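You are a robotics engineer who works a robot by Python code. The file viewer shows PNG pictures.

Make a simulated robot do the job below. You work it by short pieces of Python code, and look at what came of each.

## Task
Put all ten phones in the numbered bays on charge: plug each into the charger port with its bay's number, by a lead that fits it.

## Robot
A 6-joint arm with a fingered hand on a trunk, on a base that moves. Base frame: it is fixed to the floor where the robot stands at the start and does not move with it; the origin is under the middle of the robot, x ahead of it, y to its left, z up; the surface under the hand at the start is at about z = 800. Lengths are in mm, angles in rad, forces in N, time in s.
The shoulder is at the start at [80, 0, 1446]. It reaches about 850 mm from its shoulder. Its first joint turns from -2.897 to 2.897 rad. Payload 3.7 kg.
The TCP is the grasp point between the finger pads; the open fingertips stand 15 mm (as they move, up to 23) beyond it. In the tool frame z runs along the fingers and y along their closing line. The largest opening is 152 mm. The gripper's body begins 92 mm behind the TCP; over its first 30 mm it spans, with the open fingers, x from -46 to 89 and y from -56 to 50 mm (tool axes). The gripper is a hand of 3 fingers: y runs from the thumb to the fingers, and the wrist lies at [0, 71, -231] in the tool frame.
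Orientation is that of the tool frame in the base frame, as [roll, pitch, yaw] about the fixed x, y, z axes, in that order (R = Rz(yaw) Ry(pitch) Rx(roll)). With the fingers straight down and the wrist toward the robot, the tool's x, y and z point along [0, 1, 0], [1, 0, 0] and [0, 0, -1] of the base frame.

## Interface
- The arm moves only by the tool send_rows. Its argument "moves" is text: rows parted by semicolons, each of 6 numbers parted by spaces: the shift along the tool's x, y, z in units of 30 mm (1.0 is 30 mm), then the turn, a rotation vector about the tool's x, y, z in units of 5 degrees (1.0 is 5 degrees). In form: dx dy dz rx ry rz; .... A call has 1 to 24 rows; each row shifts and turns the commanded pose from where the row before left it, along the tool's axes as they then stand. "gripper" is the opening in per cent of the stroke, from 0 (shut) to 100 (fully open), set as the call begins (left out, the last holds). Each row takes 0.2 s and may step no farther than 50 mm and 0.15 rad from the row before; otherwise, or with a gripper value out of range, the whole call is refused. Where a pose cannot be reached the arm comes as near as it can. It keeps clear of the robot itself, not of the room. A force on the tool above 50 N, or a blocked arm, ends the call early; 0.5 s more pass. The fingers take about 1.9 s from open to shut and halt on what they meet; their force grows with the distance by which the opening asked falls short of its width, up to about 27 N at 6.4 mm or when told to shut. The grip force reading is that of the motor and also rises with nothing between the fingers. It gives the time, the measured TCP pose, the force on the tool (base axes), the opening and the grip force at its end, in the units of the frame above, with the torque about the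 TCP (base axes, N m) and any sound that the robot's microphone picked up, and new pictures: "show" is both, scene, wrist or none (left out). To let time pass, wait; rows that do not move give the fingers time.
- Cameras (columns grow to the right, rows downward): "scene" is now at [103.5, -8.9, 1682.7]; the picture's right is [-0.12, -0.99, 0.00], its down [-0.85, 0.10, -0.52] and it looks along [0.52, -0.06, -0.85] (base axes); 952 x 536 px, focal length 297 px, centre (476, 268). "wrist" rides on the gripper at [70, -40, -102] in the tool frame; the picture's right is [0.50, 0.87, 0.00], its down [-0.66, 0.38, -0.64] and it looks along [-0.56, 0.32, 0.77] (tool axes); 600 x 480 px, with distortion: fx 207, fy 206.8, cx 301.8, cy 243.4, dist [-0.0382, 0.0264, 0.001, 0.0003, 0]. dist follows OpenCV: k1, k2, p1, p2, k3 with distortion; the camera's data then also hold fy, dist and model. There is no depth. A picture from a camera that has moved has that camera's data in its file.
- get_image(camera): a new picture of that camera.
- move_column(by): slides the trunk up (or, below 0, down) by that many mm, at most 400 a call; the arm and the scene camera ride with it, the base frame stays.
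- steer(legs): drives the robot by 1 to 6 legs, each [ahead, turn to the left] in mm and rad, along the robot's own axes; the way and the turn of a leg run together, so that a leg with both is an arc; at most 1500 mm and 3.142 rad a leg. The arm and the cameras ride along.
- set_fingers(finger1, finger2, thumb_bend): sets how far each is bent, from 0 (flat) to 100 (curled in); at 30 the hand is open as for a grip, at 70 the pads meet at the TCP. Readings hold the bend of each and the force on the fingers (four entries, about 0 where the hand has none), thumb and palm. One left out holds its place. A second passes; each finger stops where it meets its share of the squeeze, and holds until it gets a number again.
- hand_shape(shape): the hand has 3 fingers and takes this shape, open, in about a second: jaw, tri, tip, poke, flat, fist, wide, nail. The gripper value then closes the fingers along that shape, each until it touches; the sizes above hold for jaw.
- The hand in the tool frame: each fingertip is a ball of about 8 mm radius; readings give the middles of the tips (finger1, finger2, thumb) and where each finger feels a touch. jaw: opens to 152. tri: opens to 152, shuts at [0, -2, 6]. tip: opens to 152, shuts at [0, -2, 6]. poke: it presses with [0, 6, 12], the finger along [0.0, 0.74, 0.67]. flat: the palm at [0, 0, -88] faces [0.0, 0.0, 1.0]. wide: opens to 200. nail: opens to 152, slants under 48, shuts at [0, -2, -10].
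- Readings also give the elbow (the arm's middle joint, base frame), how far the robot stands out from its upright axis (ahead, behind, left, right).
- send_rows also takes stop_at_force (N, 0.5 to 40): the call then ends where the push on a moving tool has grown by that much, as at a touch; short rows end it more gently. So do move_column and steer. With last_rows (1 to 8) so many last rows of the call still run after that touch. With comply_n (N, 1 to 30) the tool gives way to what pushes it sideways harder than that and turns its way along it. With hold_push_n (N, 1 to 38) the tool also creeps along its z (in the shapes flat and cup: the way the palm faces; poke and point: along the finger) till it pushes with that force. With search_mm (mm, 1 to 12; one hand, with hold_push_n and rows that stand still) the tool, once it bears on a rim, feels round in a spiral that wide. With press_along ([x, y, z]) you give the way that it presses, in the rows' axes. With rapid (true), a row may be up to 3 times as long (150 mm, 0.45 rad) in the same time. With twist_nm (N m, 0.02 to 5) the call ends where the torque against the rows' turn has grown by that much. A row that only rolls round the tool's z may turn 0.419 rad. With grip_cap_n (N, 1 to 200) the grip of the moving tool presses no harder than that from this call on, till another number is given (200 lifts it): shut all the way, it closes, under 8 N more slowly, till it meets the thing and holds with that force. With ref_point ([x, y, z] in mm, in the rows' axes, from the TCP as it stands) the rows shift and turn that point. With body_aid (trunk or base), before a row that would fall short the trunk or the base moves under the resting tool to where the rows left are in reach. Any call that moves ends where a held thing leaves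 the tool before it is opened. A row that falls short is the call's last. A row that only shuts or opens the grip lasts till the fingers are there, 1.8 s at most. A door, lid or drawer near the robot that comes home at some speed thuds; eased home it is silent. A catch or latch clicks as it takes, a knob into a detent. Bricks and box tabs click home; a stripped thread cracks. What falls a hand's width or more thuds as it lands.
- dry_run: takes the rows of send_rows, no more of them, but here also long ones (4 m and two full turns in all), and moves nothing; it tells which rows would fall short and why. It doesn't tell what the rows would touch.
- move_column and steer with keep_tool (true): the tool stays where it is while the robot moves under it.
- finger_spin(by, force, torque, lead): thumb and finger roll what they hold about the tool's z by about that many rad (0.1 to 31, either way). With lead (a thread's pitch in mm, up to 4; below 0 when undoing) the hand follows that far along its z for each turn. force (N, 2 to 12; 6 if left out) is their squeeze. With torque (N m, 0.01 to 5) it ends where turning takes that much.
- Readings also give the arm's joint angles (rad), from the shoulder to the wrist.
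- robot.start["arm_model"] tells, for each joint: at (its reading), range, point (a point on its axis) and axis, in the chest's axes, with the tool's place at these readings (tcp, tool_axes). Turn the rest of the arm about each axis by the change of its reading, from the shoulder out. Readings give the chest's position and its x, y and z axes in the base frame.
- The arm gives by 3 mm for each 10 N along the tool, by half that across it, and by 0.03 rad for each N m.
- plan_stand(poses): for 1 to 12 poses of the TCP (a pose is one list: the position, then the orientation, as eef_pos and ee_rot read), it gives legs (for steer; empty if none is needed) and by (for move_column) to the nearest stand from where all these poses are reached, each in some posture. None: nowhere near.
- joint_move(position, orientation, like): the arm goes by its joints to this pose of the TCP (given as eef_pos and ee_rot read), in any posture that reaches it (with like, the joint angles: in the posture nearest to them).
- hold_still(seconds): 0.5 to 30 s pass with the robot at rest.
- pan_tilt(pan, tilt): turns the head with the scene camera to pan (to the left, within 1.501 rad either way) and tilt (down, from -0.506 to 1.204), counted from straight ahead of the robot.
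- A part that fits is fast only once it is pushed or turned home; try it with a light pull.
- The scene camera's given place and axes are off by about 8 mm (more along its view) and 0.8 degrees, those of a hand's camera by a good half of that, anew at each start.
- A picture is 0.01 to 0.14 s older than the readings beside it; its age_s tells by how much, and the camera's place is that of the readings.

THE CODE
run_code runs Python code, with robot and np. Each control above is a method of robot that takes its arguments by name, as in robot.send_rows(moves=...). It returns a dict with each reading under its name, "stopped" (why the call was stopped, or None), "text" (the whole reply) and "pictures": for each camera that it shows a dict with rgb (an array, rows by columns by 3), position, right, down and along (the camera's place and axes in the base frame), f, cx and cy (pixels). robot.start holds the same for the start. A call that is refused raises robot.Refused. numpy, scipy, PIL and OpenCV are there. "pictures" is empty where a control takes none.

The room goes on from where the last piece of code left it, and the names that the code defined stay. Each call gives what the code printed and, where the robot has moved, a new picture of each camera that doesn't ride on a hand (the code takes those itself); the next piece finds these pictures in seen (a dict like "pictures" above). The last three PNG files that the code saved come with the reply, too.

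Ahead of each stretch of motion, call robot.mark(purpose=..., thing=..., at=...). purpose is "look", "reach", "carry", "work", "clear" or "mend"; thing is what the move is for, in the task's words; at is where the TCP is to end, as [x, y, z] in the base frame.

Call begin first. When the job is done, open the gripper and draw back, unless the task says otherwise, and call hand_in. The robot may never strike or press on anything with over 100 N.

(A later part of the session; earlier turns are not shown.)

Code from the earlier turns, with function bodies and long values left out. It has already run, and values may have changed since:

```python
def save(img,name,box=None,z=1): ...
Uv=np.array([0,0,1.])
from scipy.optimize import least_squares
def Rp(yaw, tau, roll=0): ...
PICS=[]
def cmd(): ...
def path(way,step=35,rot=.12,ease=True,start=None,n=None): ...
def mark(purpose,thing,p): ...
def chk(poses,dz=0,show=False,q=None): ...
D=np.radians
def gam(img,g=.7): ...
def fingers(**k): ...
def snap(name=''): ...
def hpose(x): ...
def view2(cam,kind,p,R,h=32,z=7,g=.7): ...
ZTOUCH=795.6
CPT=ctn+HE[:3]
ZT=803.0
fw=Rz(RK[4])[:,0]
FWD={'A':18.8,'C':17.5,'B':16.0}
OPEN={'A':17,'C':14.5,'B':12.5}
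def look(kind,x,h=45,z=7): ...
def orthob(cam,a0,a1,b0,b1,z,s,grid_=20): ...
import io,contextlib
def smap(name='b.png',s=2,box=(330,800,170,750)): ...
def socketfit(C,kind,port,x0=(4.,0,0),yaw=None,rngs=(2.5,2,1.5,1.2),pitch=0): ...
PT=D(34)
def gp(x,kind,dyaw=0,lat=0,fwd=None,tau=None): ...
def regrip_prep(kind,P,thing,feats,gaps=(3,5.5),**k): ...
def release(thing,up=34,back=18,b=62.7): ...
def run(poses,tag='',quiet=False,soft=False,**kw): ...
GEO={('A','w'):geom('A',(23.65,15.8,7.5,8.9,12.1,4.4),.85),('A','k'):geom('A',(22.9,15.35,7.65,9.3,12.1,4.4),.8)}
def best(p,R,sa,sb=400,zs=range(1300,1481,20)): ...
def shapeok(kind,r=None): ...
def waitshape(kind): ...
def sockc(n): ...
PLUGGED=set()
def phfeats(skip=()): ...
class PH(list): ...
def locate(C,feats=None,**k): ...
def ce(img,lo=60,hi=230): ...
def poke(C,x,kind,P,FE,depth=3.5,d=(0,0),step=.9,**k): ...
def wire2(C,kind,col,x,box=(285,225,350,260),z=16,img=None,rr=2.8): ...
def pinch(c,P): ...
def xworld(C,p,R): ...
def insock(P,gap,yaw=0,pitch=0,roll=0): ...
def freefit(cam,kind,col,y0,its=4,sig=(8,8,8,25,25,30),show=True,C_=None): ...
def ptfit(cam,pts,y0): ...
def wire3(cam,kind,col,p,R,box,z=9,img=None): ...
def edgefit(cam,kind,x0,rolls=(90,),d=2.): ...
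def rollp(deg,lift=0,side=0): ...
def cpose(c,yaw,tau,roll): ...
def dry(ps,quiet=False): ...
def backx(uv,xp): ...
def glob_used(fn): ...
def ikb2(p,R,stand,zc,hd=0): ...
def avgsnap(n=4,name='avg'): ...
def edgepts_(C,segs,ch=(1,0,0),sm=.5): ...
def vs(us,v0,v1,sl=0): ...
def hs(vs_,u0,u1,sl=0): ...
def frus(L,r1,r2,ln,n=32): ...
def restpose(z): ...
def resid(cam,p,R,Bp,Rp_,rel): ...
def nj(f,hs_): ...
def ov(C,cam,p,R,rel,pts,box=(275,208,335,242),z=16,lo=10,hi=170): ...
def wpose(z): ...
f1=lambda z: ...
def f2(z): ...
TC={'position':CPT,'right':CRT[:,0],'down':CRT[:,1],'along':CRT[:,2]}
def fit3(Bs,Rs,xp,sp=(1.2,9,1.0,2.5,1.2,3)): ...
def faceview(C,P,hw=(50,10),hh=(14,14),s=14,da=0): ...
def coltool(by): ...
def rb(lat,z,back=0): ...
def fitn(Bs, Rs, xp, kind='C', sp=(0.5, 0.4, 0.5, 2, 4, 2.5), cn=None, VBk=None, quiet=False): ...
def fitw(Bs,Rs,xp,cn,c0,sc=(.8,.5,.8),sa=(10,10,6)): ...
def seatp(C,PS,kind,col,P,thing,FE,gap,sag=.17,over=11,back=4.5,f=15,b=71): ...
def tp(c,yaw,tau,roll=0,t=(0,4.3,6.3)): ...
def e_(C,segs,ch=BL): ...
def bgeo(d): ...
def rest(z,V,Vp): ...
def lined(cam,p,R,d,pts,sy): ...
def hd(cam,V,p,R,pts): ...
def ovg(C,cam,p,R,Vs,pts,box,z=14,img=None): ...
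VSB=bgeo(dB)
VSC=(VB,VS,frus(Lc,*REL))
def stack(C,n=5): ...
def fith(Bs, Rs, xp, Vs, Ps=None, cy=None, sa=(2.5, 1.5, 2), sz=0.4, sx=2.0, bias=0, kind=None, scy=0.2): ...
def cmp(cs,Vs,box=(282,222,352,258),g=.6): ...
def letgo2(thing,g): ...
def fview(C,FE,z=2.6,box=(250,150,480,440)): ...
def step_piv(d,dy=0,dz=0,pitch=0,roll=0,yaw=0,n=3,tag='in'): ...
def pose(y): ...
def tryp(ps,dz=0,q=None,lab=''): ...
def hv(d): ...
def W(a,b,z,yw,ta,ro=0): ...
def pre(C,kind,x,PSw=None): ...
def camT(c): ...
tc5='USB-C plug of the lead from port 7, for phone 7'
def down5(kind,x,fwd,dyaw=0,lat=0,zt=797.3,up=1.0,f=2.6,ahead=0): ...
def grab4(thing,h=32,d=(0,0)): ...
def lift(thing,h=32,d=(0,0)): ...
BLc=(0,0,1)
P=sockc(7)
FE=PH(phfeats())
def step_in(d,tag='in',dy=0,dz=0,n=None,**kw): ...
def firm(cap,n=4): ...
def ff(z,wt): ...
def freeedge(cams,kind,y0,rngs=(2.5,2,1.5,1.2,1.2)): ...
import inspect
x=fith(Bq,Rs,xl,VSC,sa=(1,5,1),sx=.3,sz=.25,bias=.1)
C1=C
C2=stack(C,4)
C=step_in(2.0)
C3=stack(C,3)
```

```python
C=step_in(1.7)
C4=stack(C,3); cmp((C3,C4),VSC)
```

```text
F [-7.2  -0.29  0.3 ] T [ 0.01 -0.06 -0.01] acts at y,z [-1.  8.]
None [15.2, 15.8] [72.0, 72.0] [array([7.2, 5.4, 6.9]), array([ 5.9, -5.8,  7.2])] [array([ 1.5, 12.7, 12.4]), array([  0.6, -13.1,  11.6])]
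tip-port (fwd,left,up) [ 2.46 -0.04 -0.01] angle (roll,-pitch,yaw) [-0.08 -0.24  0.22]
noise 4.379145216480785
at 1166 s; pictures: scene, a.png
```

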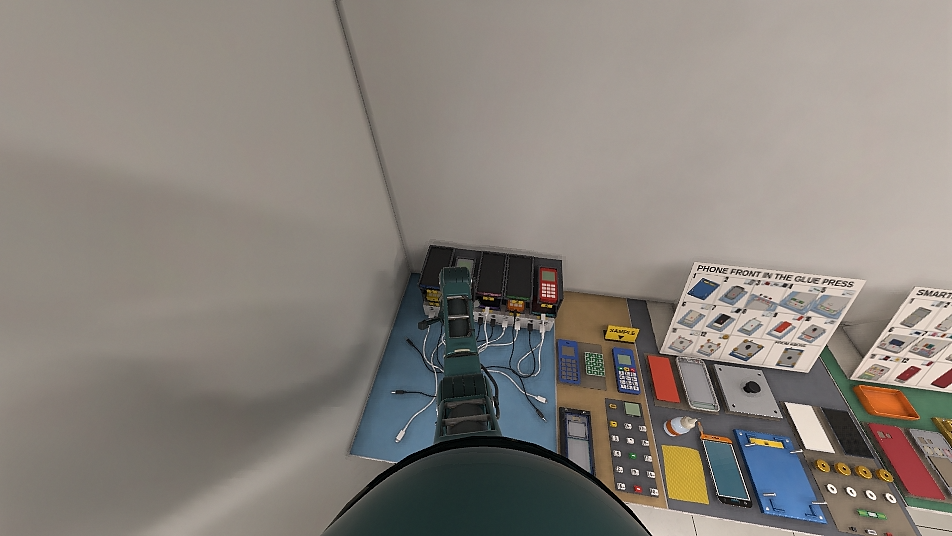

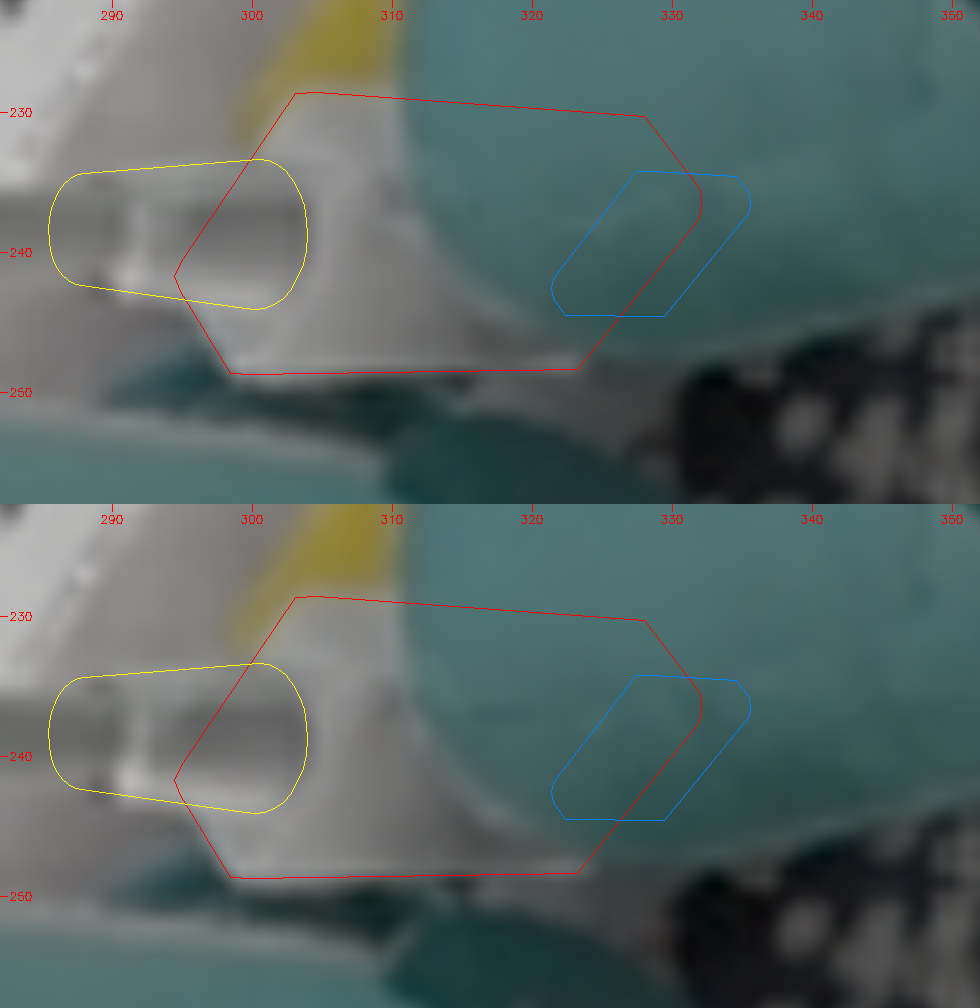

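```python
save(gam(C4['rgb'],.6)[170:330,240:420],'a.png',z=6)
```

```text
at 1166 s; pictures: a.png
```

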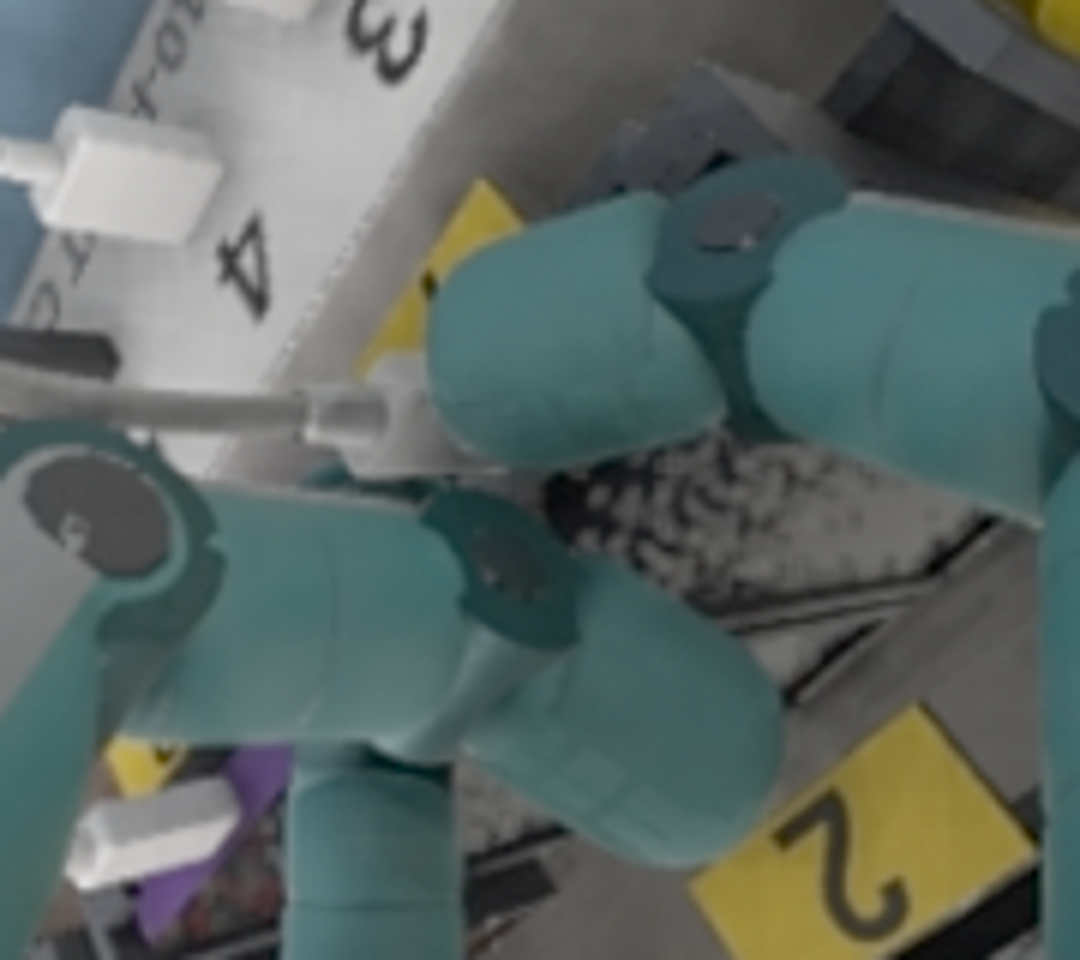

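```python
C=step_in(1.0)
C5_=stack(C,3); cmp((C4,C5_),VSC)
```

```text
F [-8.66 -0.88  0.46] T [-0.01 -0.08 -0.04] acts at y,z [-5.  9.]
None [16.1, 16.9] [72.0, 72.0] [array([6.5, 6.5, 6.9]), array([ 6.6, -6.2,  6.9])] [array([ 1.5, 12.7, 12.4]), array([  0.6, -13.1,  11.6])]
tip-port (fwd,left,up) [ 3.17 -0.11 -0.14] angle (roll,-pitch,yaw) [-0.18  0.06  0.18]
noise 1.8220170236834456
at 1167 s; pictures: scene, a.png
```

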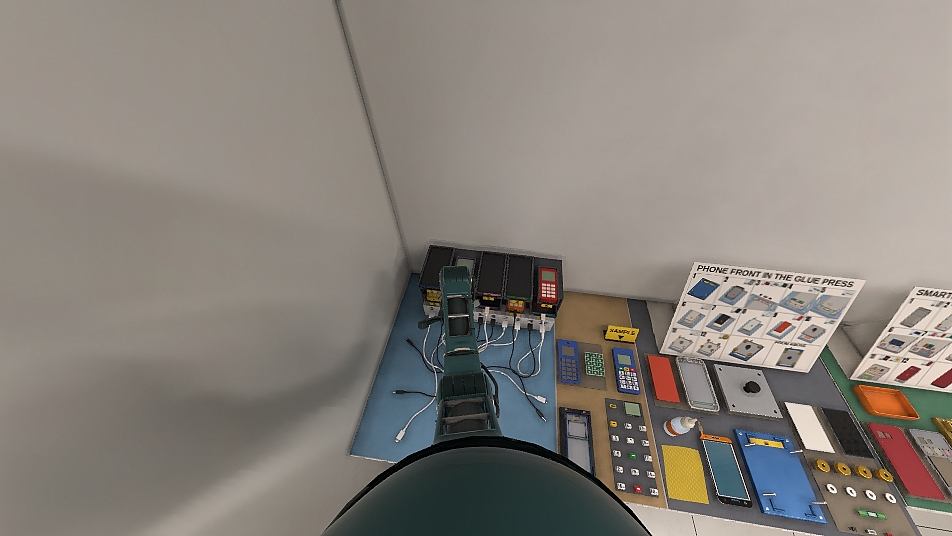

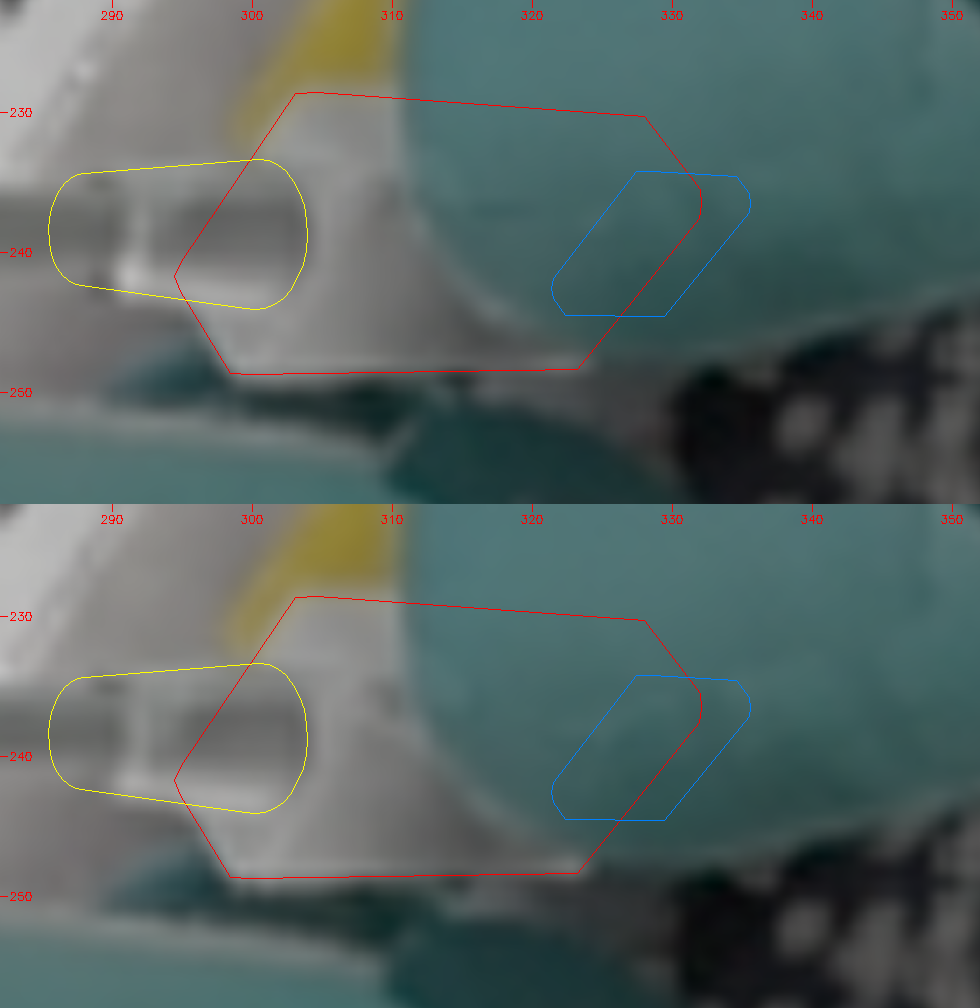

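```python
C,y,PS=regrip_prep('C',P,tc5,FE,gaps=(2,3.5))
```

```text
let go t 1169.2 stop None p [715.71 509.36 928.1 ] err [-0.64 -0.1   0.73] rerr [-0.16  0.05 -0.11] F [ 0.44 -0.09 -0.4 ] ff [0.1, 0.1, 0.0, 0.0, 0.1, 0.0] zc 1450.3
fingers None [67.0, 67.0, 99.0] [(17.0, 2.3), (17.2, 2.5), (-28.5, -37.5)] [0.0, 0.1, 0.0, 0.1, 0.1, 0.0]
[63.0, 63.0, 99.0] [(21.5, 7.1), (22.2, 6.0), (-30.2, -40.1)]
locate2 [0.15 0.19 0.87 0.06 0.14 0.03] sd [0.07 0.04 0.04] med 0.26 [('L1', 36), ('S1', 20), ('L2', 22), ('S2', 16), ('L4', 22), ('S4', 8), ('L5', 22), ('L6', 36), ('S6', 16), ('L7', 20), ('P2', 9), ('D3', 37), ('D4', 37), ('D5', 37), ('D1', 24), ('D2', 44)]
[(np.float64(62.0), [2.9, -0.0, -2.2, 0.2, -0.0, 3.4]), (np.float64(62.0), [2.8, 0.1, -2.1, 0.2, -0.0, 3.6]), (np.float64(61.2), [3.2, -0.8, -3.3, 0.2, -0.0, -2.1])]
at 1171 s; pictures: scene, a.png
```

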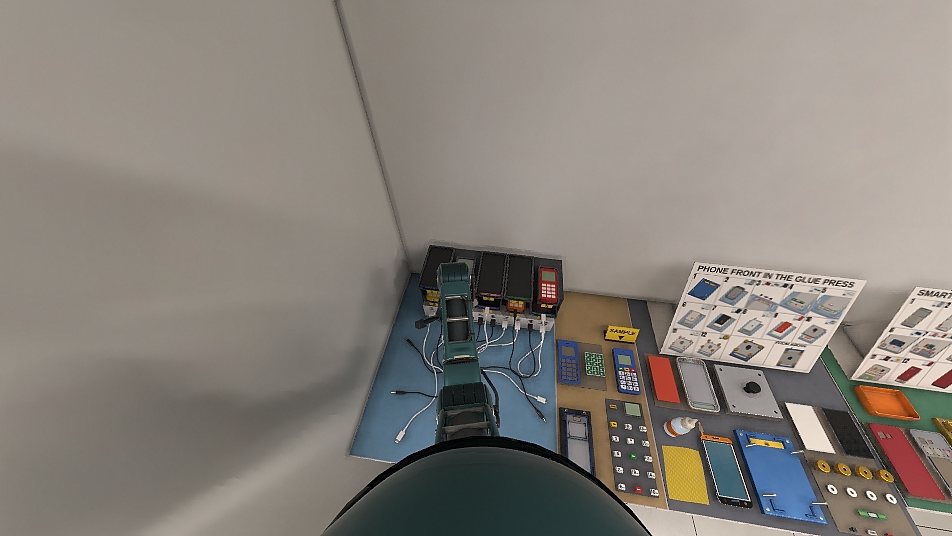

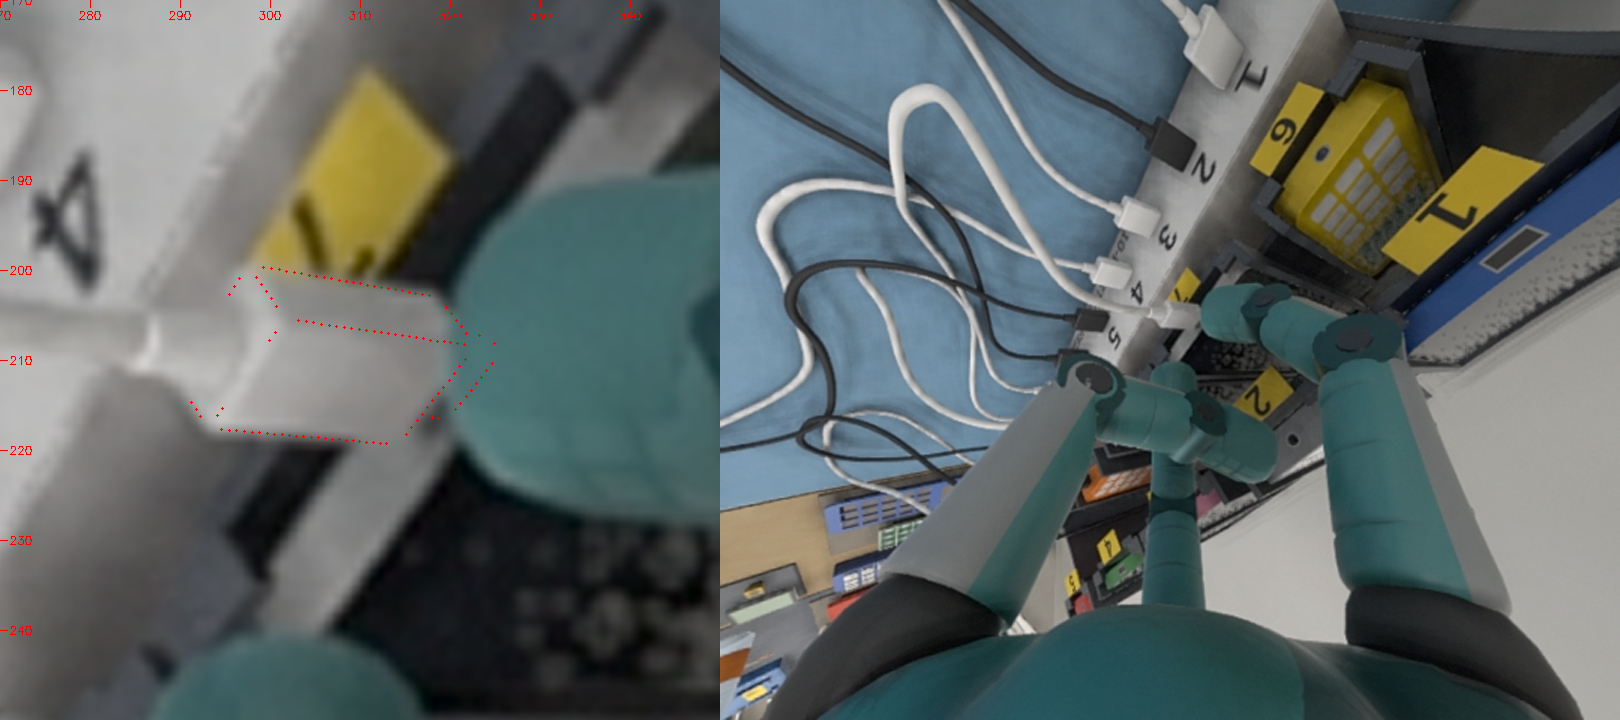

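```python
C,o,ok=seatp(C,PS,'C','w',P,tc5,FE,2.9,b=72); print(ok)
```

```text
to pads t 1172.4 stop None p [719.76 511.17 906.2 ] err [ 0.77  0.95 -2.79] rerr [ 0.17 -0.23  0.22] F [ 0.1  0.3 -0.8] ff [0.0, 0.0, 0.0, 0.0, 0.0, 0.0] zc 1450.3
locate2 [-0.65 -0.02  0.11  0.08  0.05  0.08] sd [0.07 0.04 0.04] med 0.24 [('L1', 27), ('S1', 6), ('L2', 18), ('S2', 8), ('L4', 18), ('L5', 16), ('L6', 36), ('S6', 16), ('L7', 10), ('P2', 9), ('D3', 37), ('D4', 37), ('D5', 29), ('D1', 30), ('D2', 44)]
landing [-0.37  0.32 -1.5 ] [0.0, 0.0]
fingers None [66.0, 67.0, 100.0] [(13.2, 8.5), (13.9, 8.0), (-29.0, -39.9)] [7.8, 8.2, 0.0, 0.1, 0.0, 0.0]
[array([10.5,  6. , -3.2]), array([10.2, -7.2, -3.5])] [ 0.07 -0.3  -0.02]
locate2 [-0.61 -0.08  0.15  0.1   0.04  0.08] sd [0.08 0.04 0.04] med 0.26 [('L1', 27), ('S1', 6), ('L2', 8), ('L4', 16), ('L5', 16), ('L6', 36), ('S6', 16), ('P2', 9), ('D3', 37), ('D4', 37), ('D5', 34), ('D1', 31), ('D2', 44)]
grip [-19.7   -0.35  -2.16]
{'heard': 'snap'}
push t 1174.8 stop None p [725.16 511.29 910.6 ] err [-7.57  0.74 -1.37] rerr [-0.16  0.55 -0.05] F [-10.81  -0.74  -0.9 ] ff [12.0, 12.3, 0.0, 0.0, 0.0, 0.0] zc 1449.8
heard snap [-10.81  -0.74  -0.9 ] [array([10.6,  6.2, -3.9]), array([10.2, -6.1, -3.1])]
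grip now [-13.34   0.14   0.9 ] moved [6.36 0.49 3.06]
pull t 1175.9 stop None p [722.48 508.31 909.7 ] err [ 2.36 -2.   -0.2 ] rerr [-0.11 -0.09 -0.16] F [ 2.02 -0.17 -0.8 ] ff [7.8, 7.9, 0.0, 0.1, 0.1, 0.1] zc 1449.0
pull force [ 2.34  0.35 -0.98] None
True
at 1176 s; pictures: scene, a.png
```

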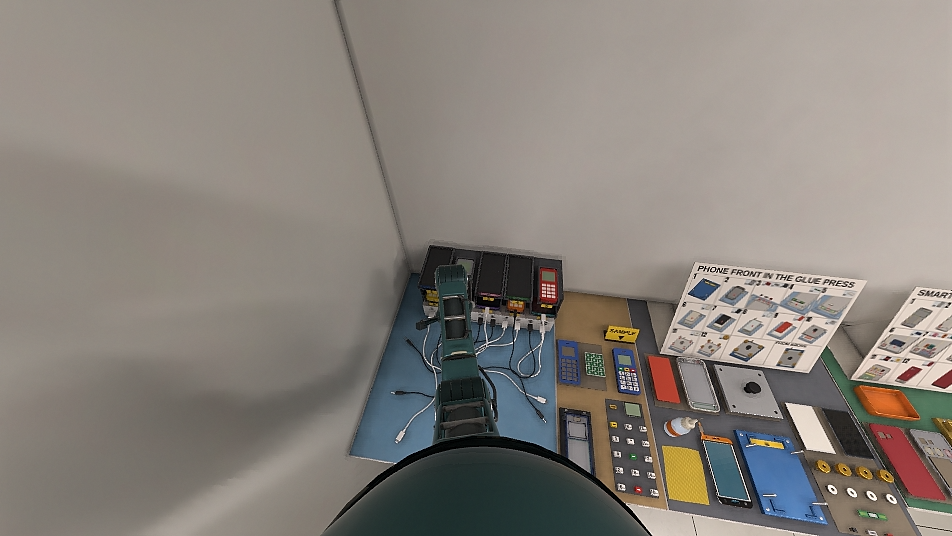

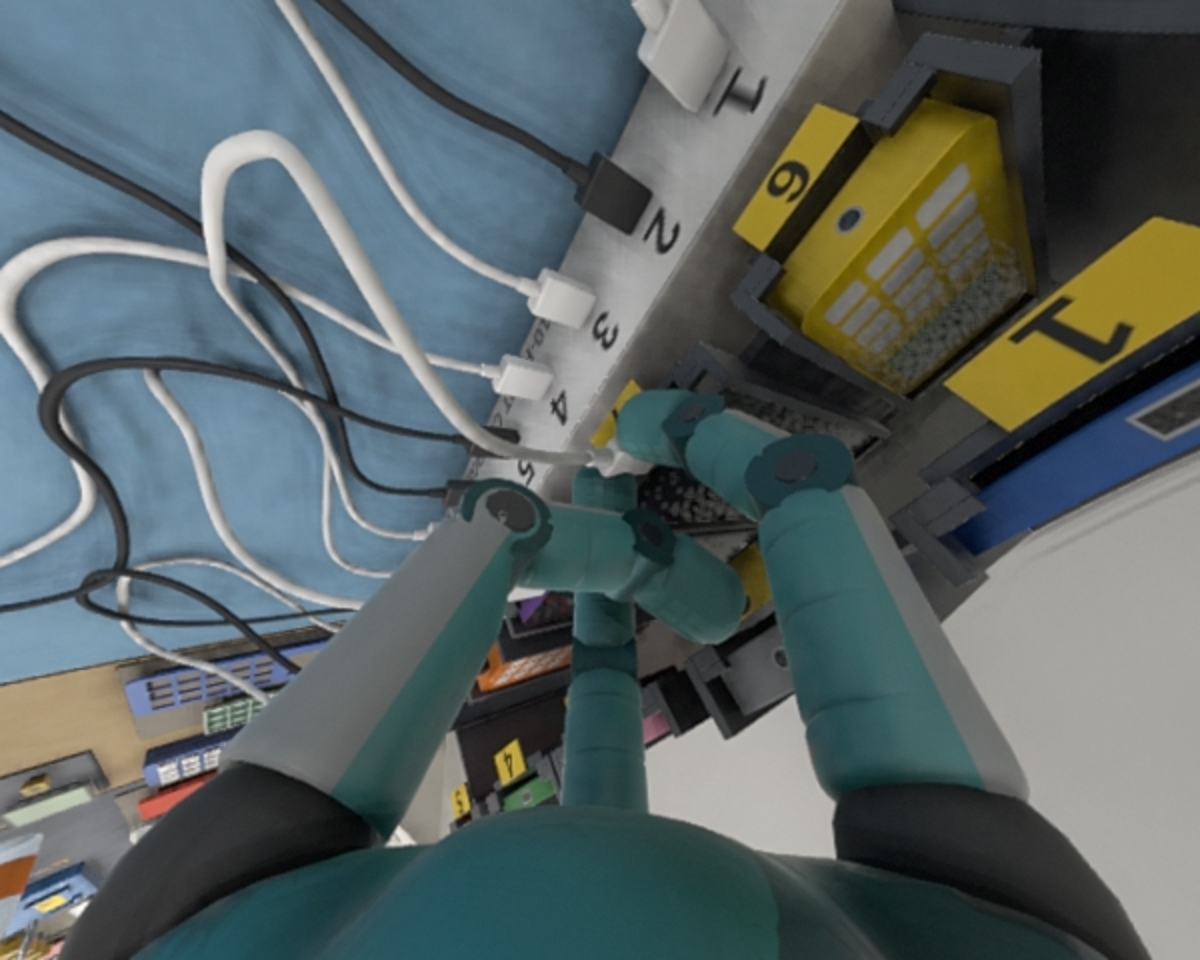

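```python
PLUGGED.add(7); FE=PH(phfeats())
```

```text
at 1176 s; pictures: none, as the robot has not moved
```

```python
S=robot.get_image(camera='scene')['pictures']['scene']
save(orthob(S,330,800,170,750,ZT+3,2),'b.png')
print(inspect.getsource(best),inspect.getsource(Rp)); print(FWD,PT,ZTOUCH)
xb=np.array([665,670,D(55)])
G=gp(xb,'B',fwd=21); print(G[0])
p,R=G
print('cam',p+R@CPT)
for c in [(89,-56,-92),(89,50,-92),(89,50,-122),(81,50,0),(81,-93,0)]: print(c,p+R@np.array(c))
```

```text
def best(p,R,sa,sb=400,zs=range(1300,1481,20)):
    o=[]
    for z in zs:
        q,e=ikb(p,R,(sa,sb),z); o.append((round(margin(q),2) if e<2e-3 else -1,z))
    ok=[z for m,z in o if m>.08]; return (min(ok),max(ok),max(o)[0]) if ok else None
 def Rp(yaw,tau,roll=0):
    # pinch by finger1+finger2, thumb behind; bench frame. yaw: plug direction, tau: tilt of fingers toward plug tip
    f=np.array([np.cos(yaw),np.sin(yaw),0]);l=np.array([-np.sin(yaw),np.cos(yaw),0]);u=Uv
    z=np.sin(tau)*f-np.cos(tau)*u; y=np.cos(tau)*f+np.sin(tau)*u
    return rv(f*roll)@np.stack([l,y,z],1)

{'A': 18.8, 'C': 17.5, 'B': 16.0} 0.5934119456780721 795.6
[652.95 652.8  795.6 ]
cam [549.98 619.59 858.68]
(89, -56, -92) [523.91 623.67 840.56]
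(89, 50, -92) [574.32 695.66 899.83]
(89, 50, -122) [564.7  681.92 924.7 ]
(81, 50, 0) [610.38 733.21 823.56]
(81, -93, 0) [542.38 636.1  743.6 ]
at 1176 s; pictures: b.png
```

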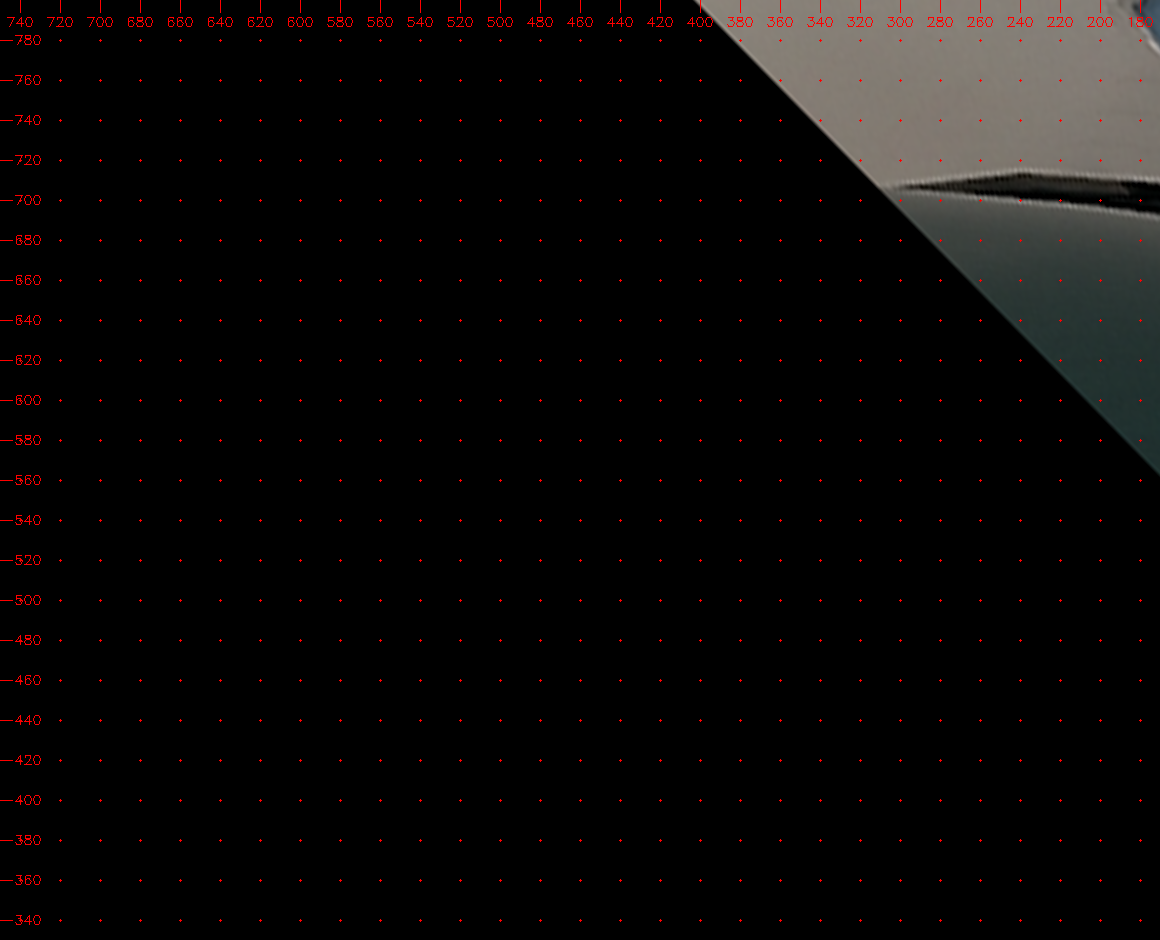

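```python
S=smap()
```

```text
at 1176 s; pictures: b.png
```

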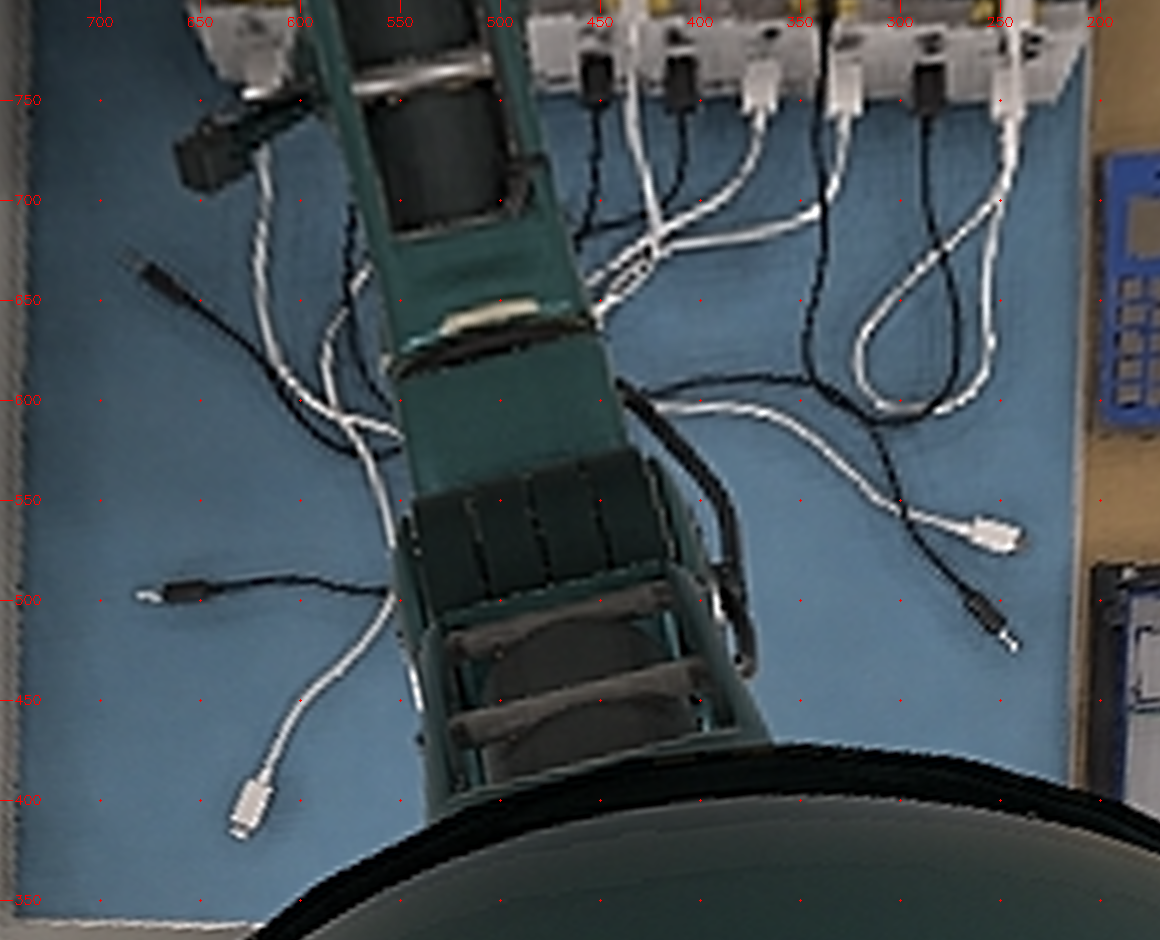

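```python
tb8='round plug of the lead from port 6, for phone 6'
xb=np.array([665.5,675,D(51)])
G=gp(xb,'B',fwd=21); H=(G[0]+Uv*31,G[1])
p,R=cmd(); way=[(p-fw*3+Uv*12,R),(p-fw*18+Uv*34,R)]
ps=path(way+[W(680,570,938,14,34),W(656,640,880,42,34),H],rot=.12)
print(len(ps),chk(ps)[:2]); ok=dry(ps)
if ok:
    w=release(tc5)
    run(path(w,step=14,ease=False),'clear',quiet=True)
    Cchk=snap('after7')
    mark('reach',tb8,H[0])
    r=run(path([W(680,570,938,14,34),W(656,640,880,42,34),H],rot=.12),'hover',gripper=OPEN['B'],grip_cap_n=200)
    waitshape('B'); fingers(thumb_bend=100)
    xb=look('B',xb)
    save(gam(Cchk['rgb'],.7)[140:300,220:400],'b.png',z=5)
```

```text
11 (np.float64(0.0), np.float64(0.003))
dry: ok
fingers None [62.0, 62.0, 99.0] [(24.9, 7.2), (23.8, 5.8), (-29.8, -40.3)] [0.1, 0.0, 0.0, 0.0, 0.0, 0.1]
hover t 1180.5 stop None p [655.08 658.22 824.4 ] err [ 2.8  -0.46 -2.2 ] rerr [-0.26 -0.16 -0.01] F [0.15 0.52 0.2 ] ff [0.1, 0.0, 0.0, 0.0, 0.0, 0.1] zc 1450.4
fingers None [71.0, 71.0, 99.0] [(17.2, -9.5), (17.5, -10.1), (-28.4, -37.6)] [0.0, 0.1, 0.1, 0.0, 0.0, 0.0]
plug [661.57 675.26] 54.7 shift [-3.93  0.26] 0.82 64 121
at 1182 s; pictures: scene, a.png, b.png
```

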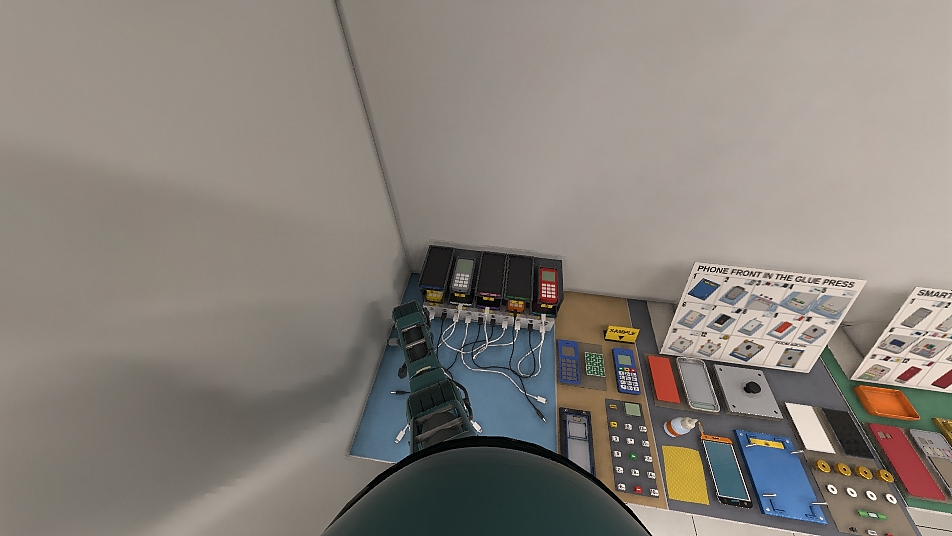

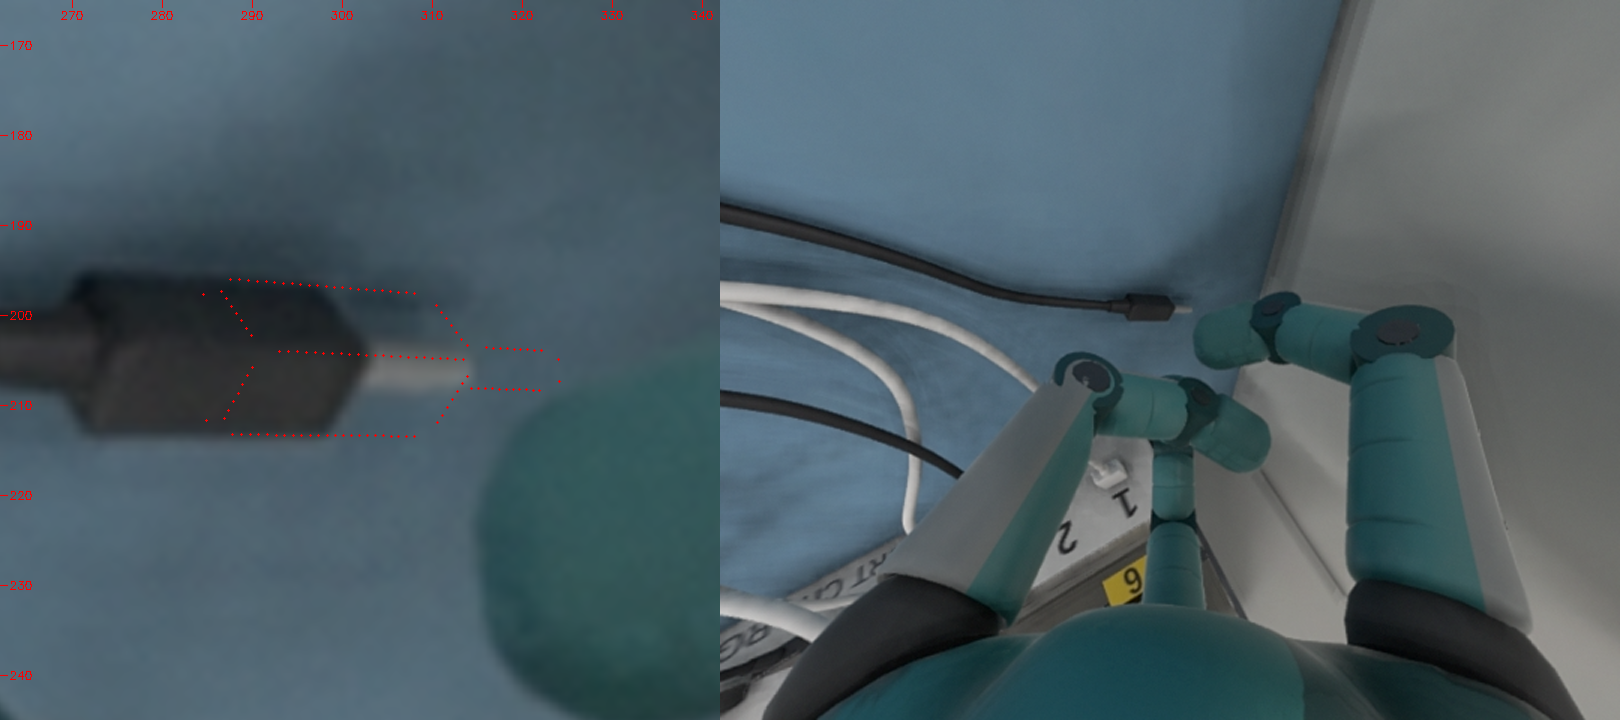

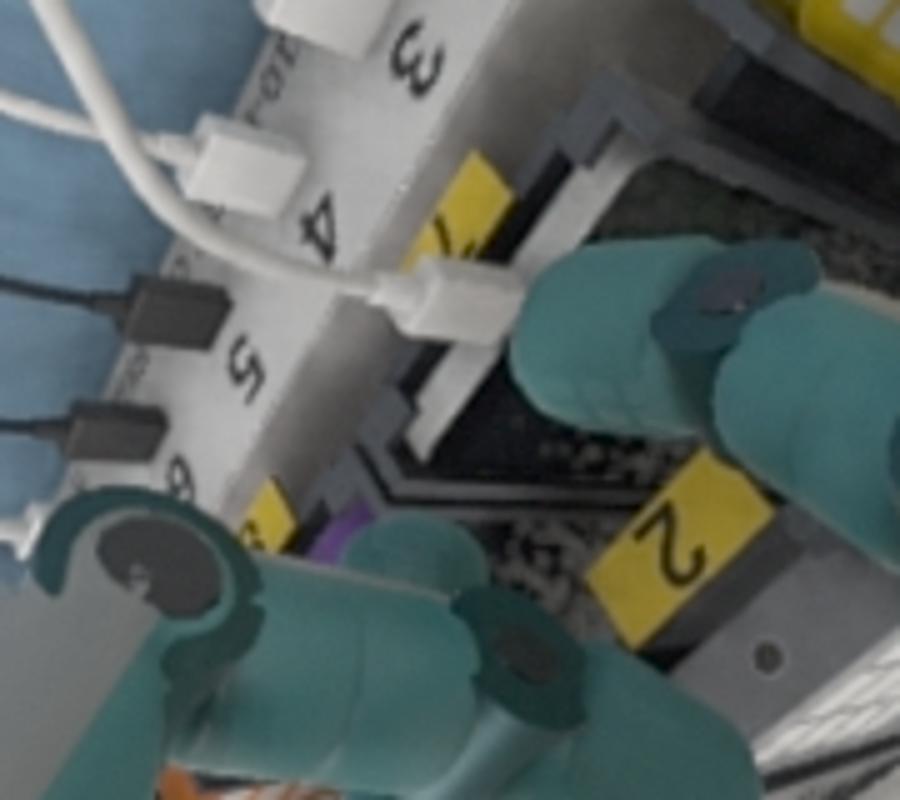

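```python
C=PICS[-1]; cam=C['cam']
x0b=xb.copy(); x0b[:2]-=hv(54)[:2]*12
yb,PSb=edgefit(cam,'B',x0b,rolls=(0,))
save(np.hstack([view2(cam,'B',*PSb,h=40,z=9)]),'a.png')
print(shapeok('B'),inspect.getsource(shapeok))
locate(Cchk,FE,quiet=True)
with contextlib.redirect_stdout(io.StringIO()): y7,PS7=socketfit(Cchk,'C',sockc(7),(0.3,0,0),rngs=(2.5,1.8,1.2))
print(y7)
save(view2(Cchk['cam'],'C',*PS7,h=40,z=9),'b.png')
```

```text
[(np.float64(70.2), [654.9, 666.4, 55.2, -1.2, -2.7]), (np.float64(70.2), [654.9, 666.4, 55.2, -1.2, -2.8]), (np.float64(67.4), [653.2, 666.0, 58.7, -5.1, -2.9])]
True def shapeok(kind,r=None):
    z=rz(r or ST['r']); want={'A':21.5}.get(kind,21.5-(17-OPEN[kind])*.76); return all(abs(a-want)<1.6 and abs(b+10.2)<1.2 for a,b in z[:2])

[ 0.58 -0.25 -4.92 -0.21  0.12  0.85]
at 1182 s; pictures: a.png, b.png
```

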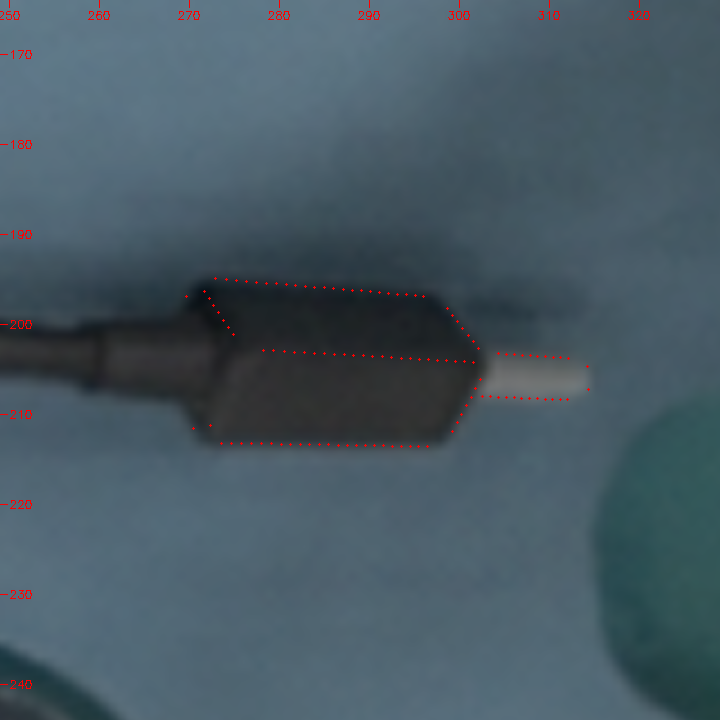

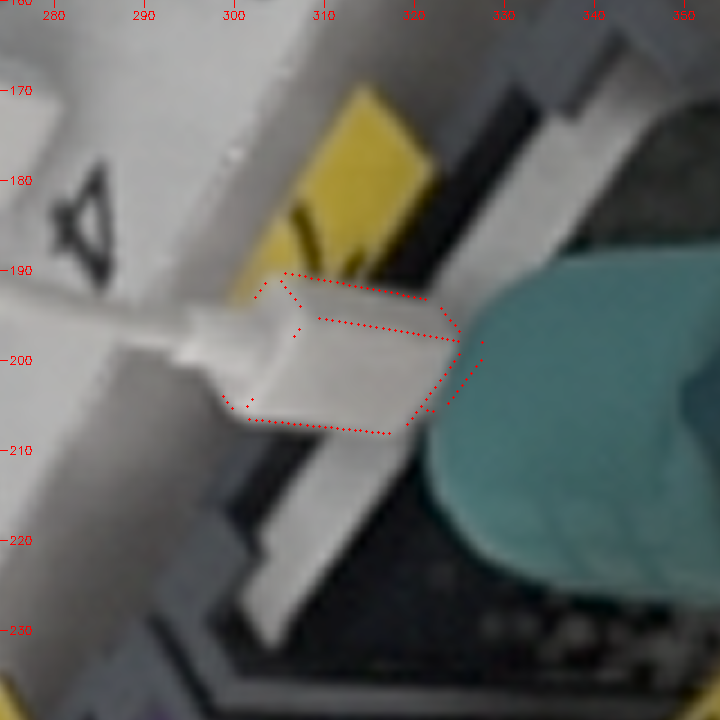

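```python
kind='B'; col='k' if ('B','k') in GEO else [k for k in GEO if k[0]=='B'][0][1]; print(list(GEO),col)
xb=yb[:3].copy()
G=gp(xb,'B',fwd=21.5); mark('reach',tb8,G[0])
Cpre=down5('B',xb,21.5,zt=798.5,up=1.2)
xpre=pre(Cpre,'B',xb)
```

```text
[('A', 'w'), ('A', 'k'), ('C', 'w'), ('B', 'k')] k
{'a touch in row 5; it went on from row 8': ''}
touch t 1185.1 stop None p [641.5  648.49 799.6 ] err [-1.15 -0.28  5.1 ] rerr [-0.04  0.03  0.02] F [ 0.04 -0.28 -0.2 ] ff [0.0, 0.0, 0.1, 0.1, 0.0, 0.1] zc 1450.4
z 799.4 [0.0, 0.0] [] [array([ 2.7, 14.9, 12.5]), array([  2.6, -16.4,  12.9])]
xpre [22.14 -0.36  6.2  -0.   -3.96  0.01]
at 1185 s; pictures: scene, b.png, a.png
```

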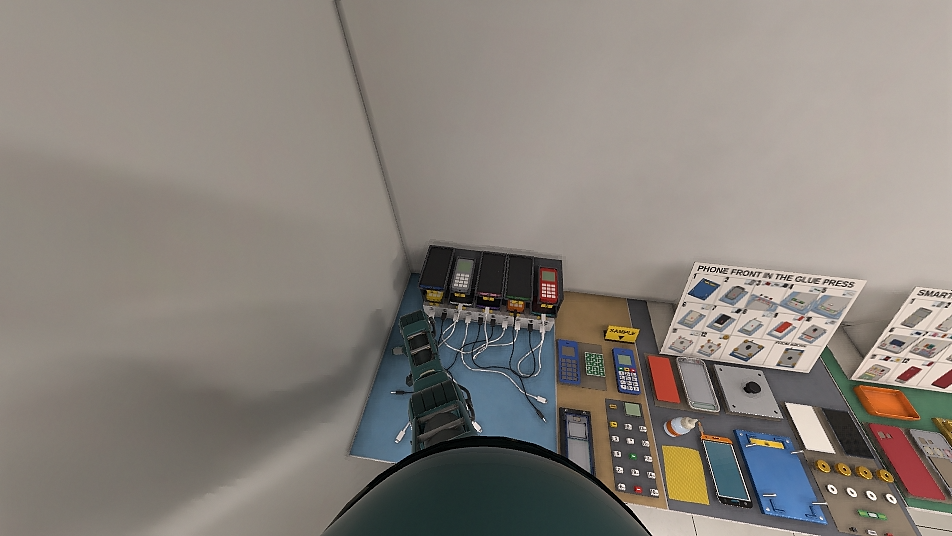

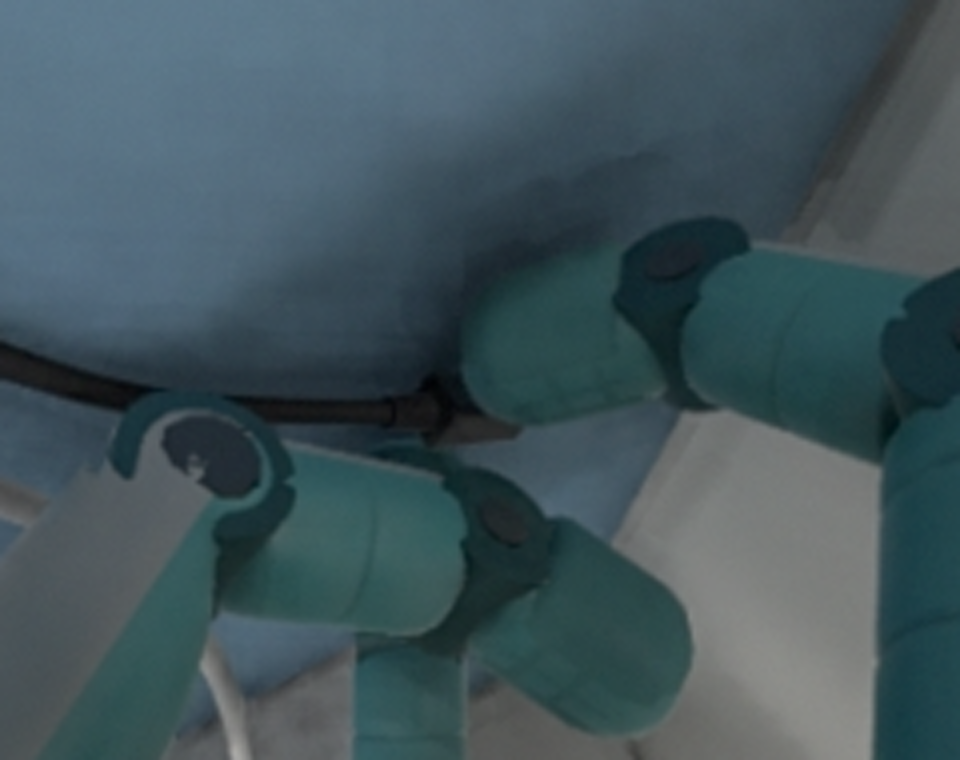

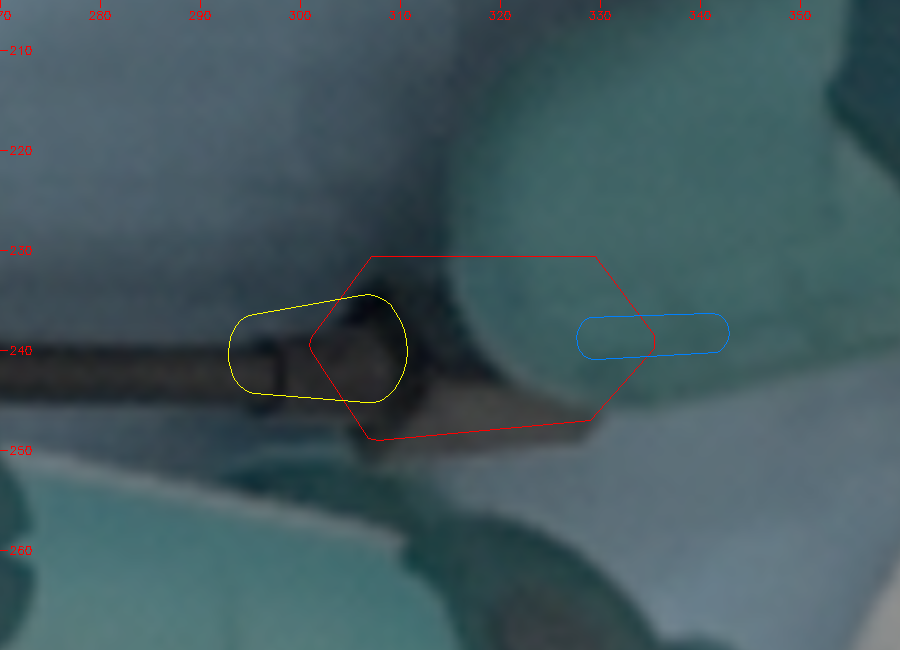

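```python
Cs=stack(Cpre,6)
box=np.array([280,222,345,262])
Bs=np.r_[e_(Cs,vs([312,315,318,321,324,327],254,247),BLc),e_(Cs,hs([247.5,249],302,308),BLc)]
Rs=np.r_[e_(Cs,vs([299,301],235,241),BLc),e_(Cs,vs([298,300,302],250,244),BLc)]
print(Bs,Rs)
def fz(z):
    xx=np.r_[z[0],z[1],xpre[2],z[2],xpre[4],0]; p,R=hpose(xx); return np.r_[hd(TC,VSB[0],p,R,Bs)/.25,hd(TC,VSB[2],p,R,Rs)/.3,(z[2])/2,(z[0]-xpre[0])/2]
so=least_squares(fz,[xpre[0],xpre[1]-1.5,0],diff_step=None,jac=nj(fz,[.1,.1,.3]),loss='soft_l1'); print(so.x,so.fun.round(1))
xx=np.r_[so.x[0],so.x[1],xpre[2],so.x[2],xpre[4],0]
save(ovg(Cs,TC,*hpose(xx),VSB,np.r_[Bs,Rs],box,z=16,img=ce(Cs['rgb'],0,110)),'a.png')
```

```text
noise 2.3092611356945243
[[312.  253.3]
 [315.  254. ]
 [318.  248.1]
 [321.  247.6]
 [324.  253. ]
 [327.  247. ]
 [303.  247.5]
 [308.  249. ]] [[299.  241. ]
 [301.  241. ]
 [298.  247.7]
 [300.  247.6]
 [302.  247.5]]
[23.12 -3.11 -0.06] [  7.9  11.9 -10.3 -11.1  11.7  -9.1  -0.2 -10.8  -7.2  -8.5   0.1  -0.8  -1.6  -0.    0.5]
at 1185 s; pictures: a.png
```

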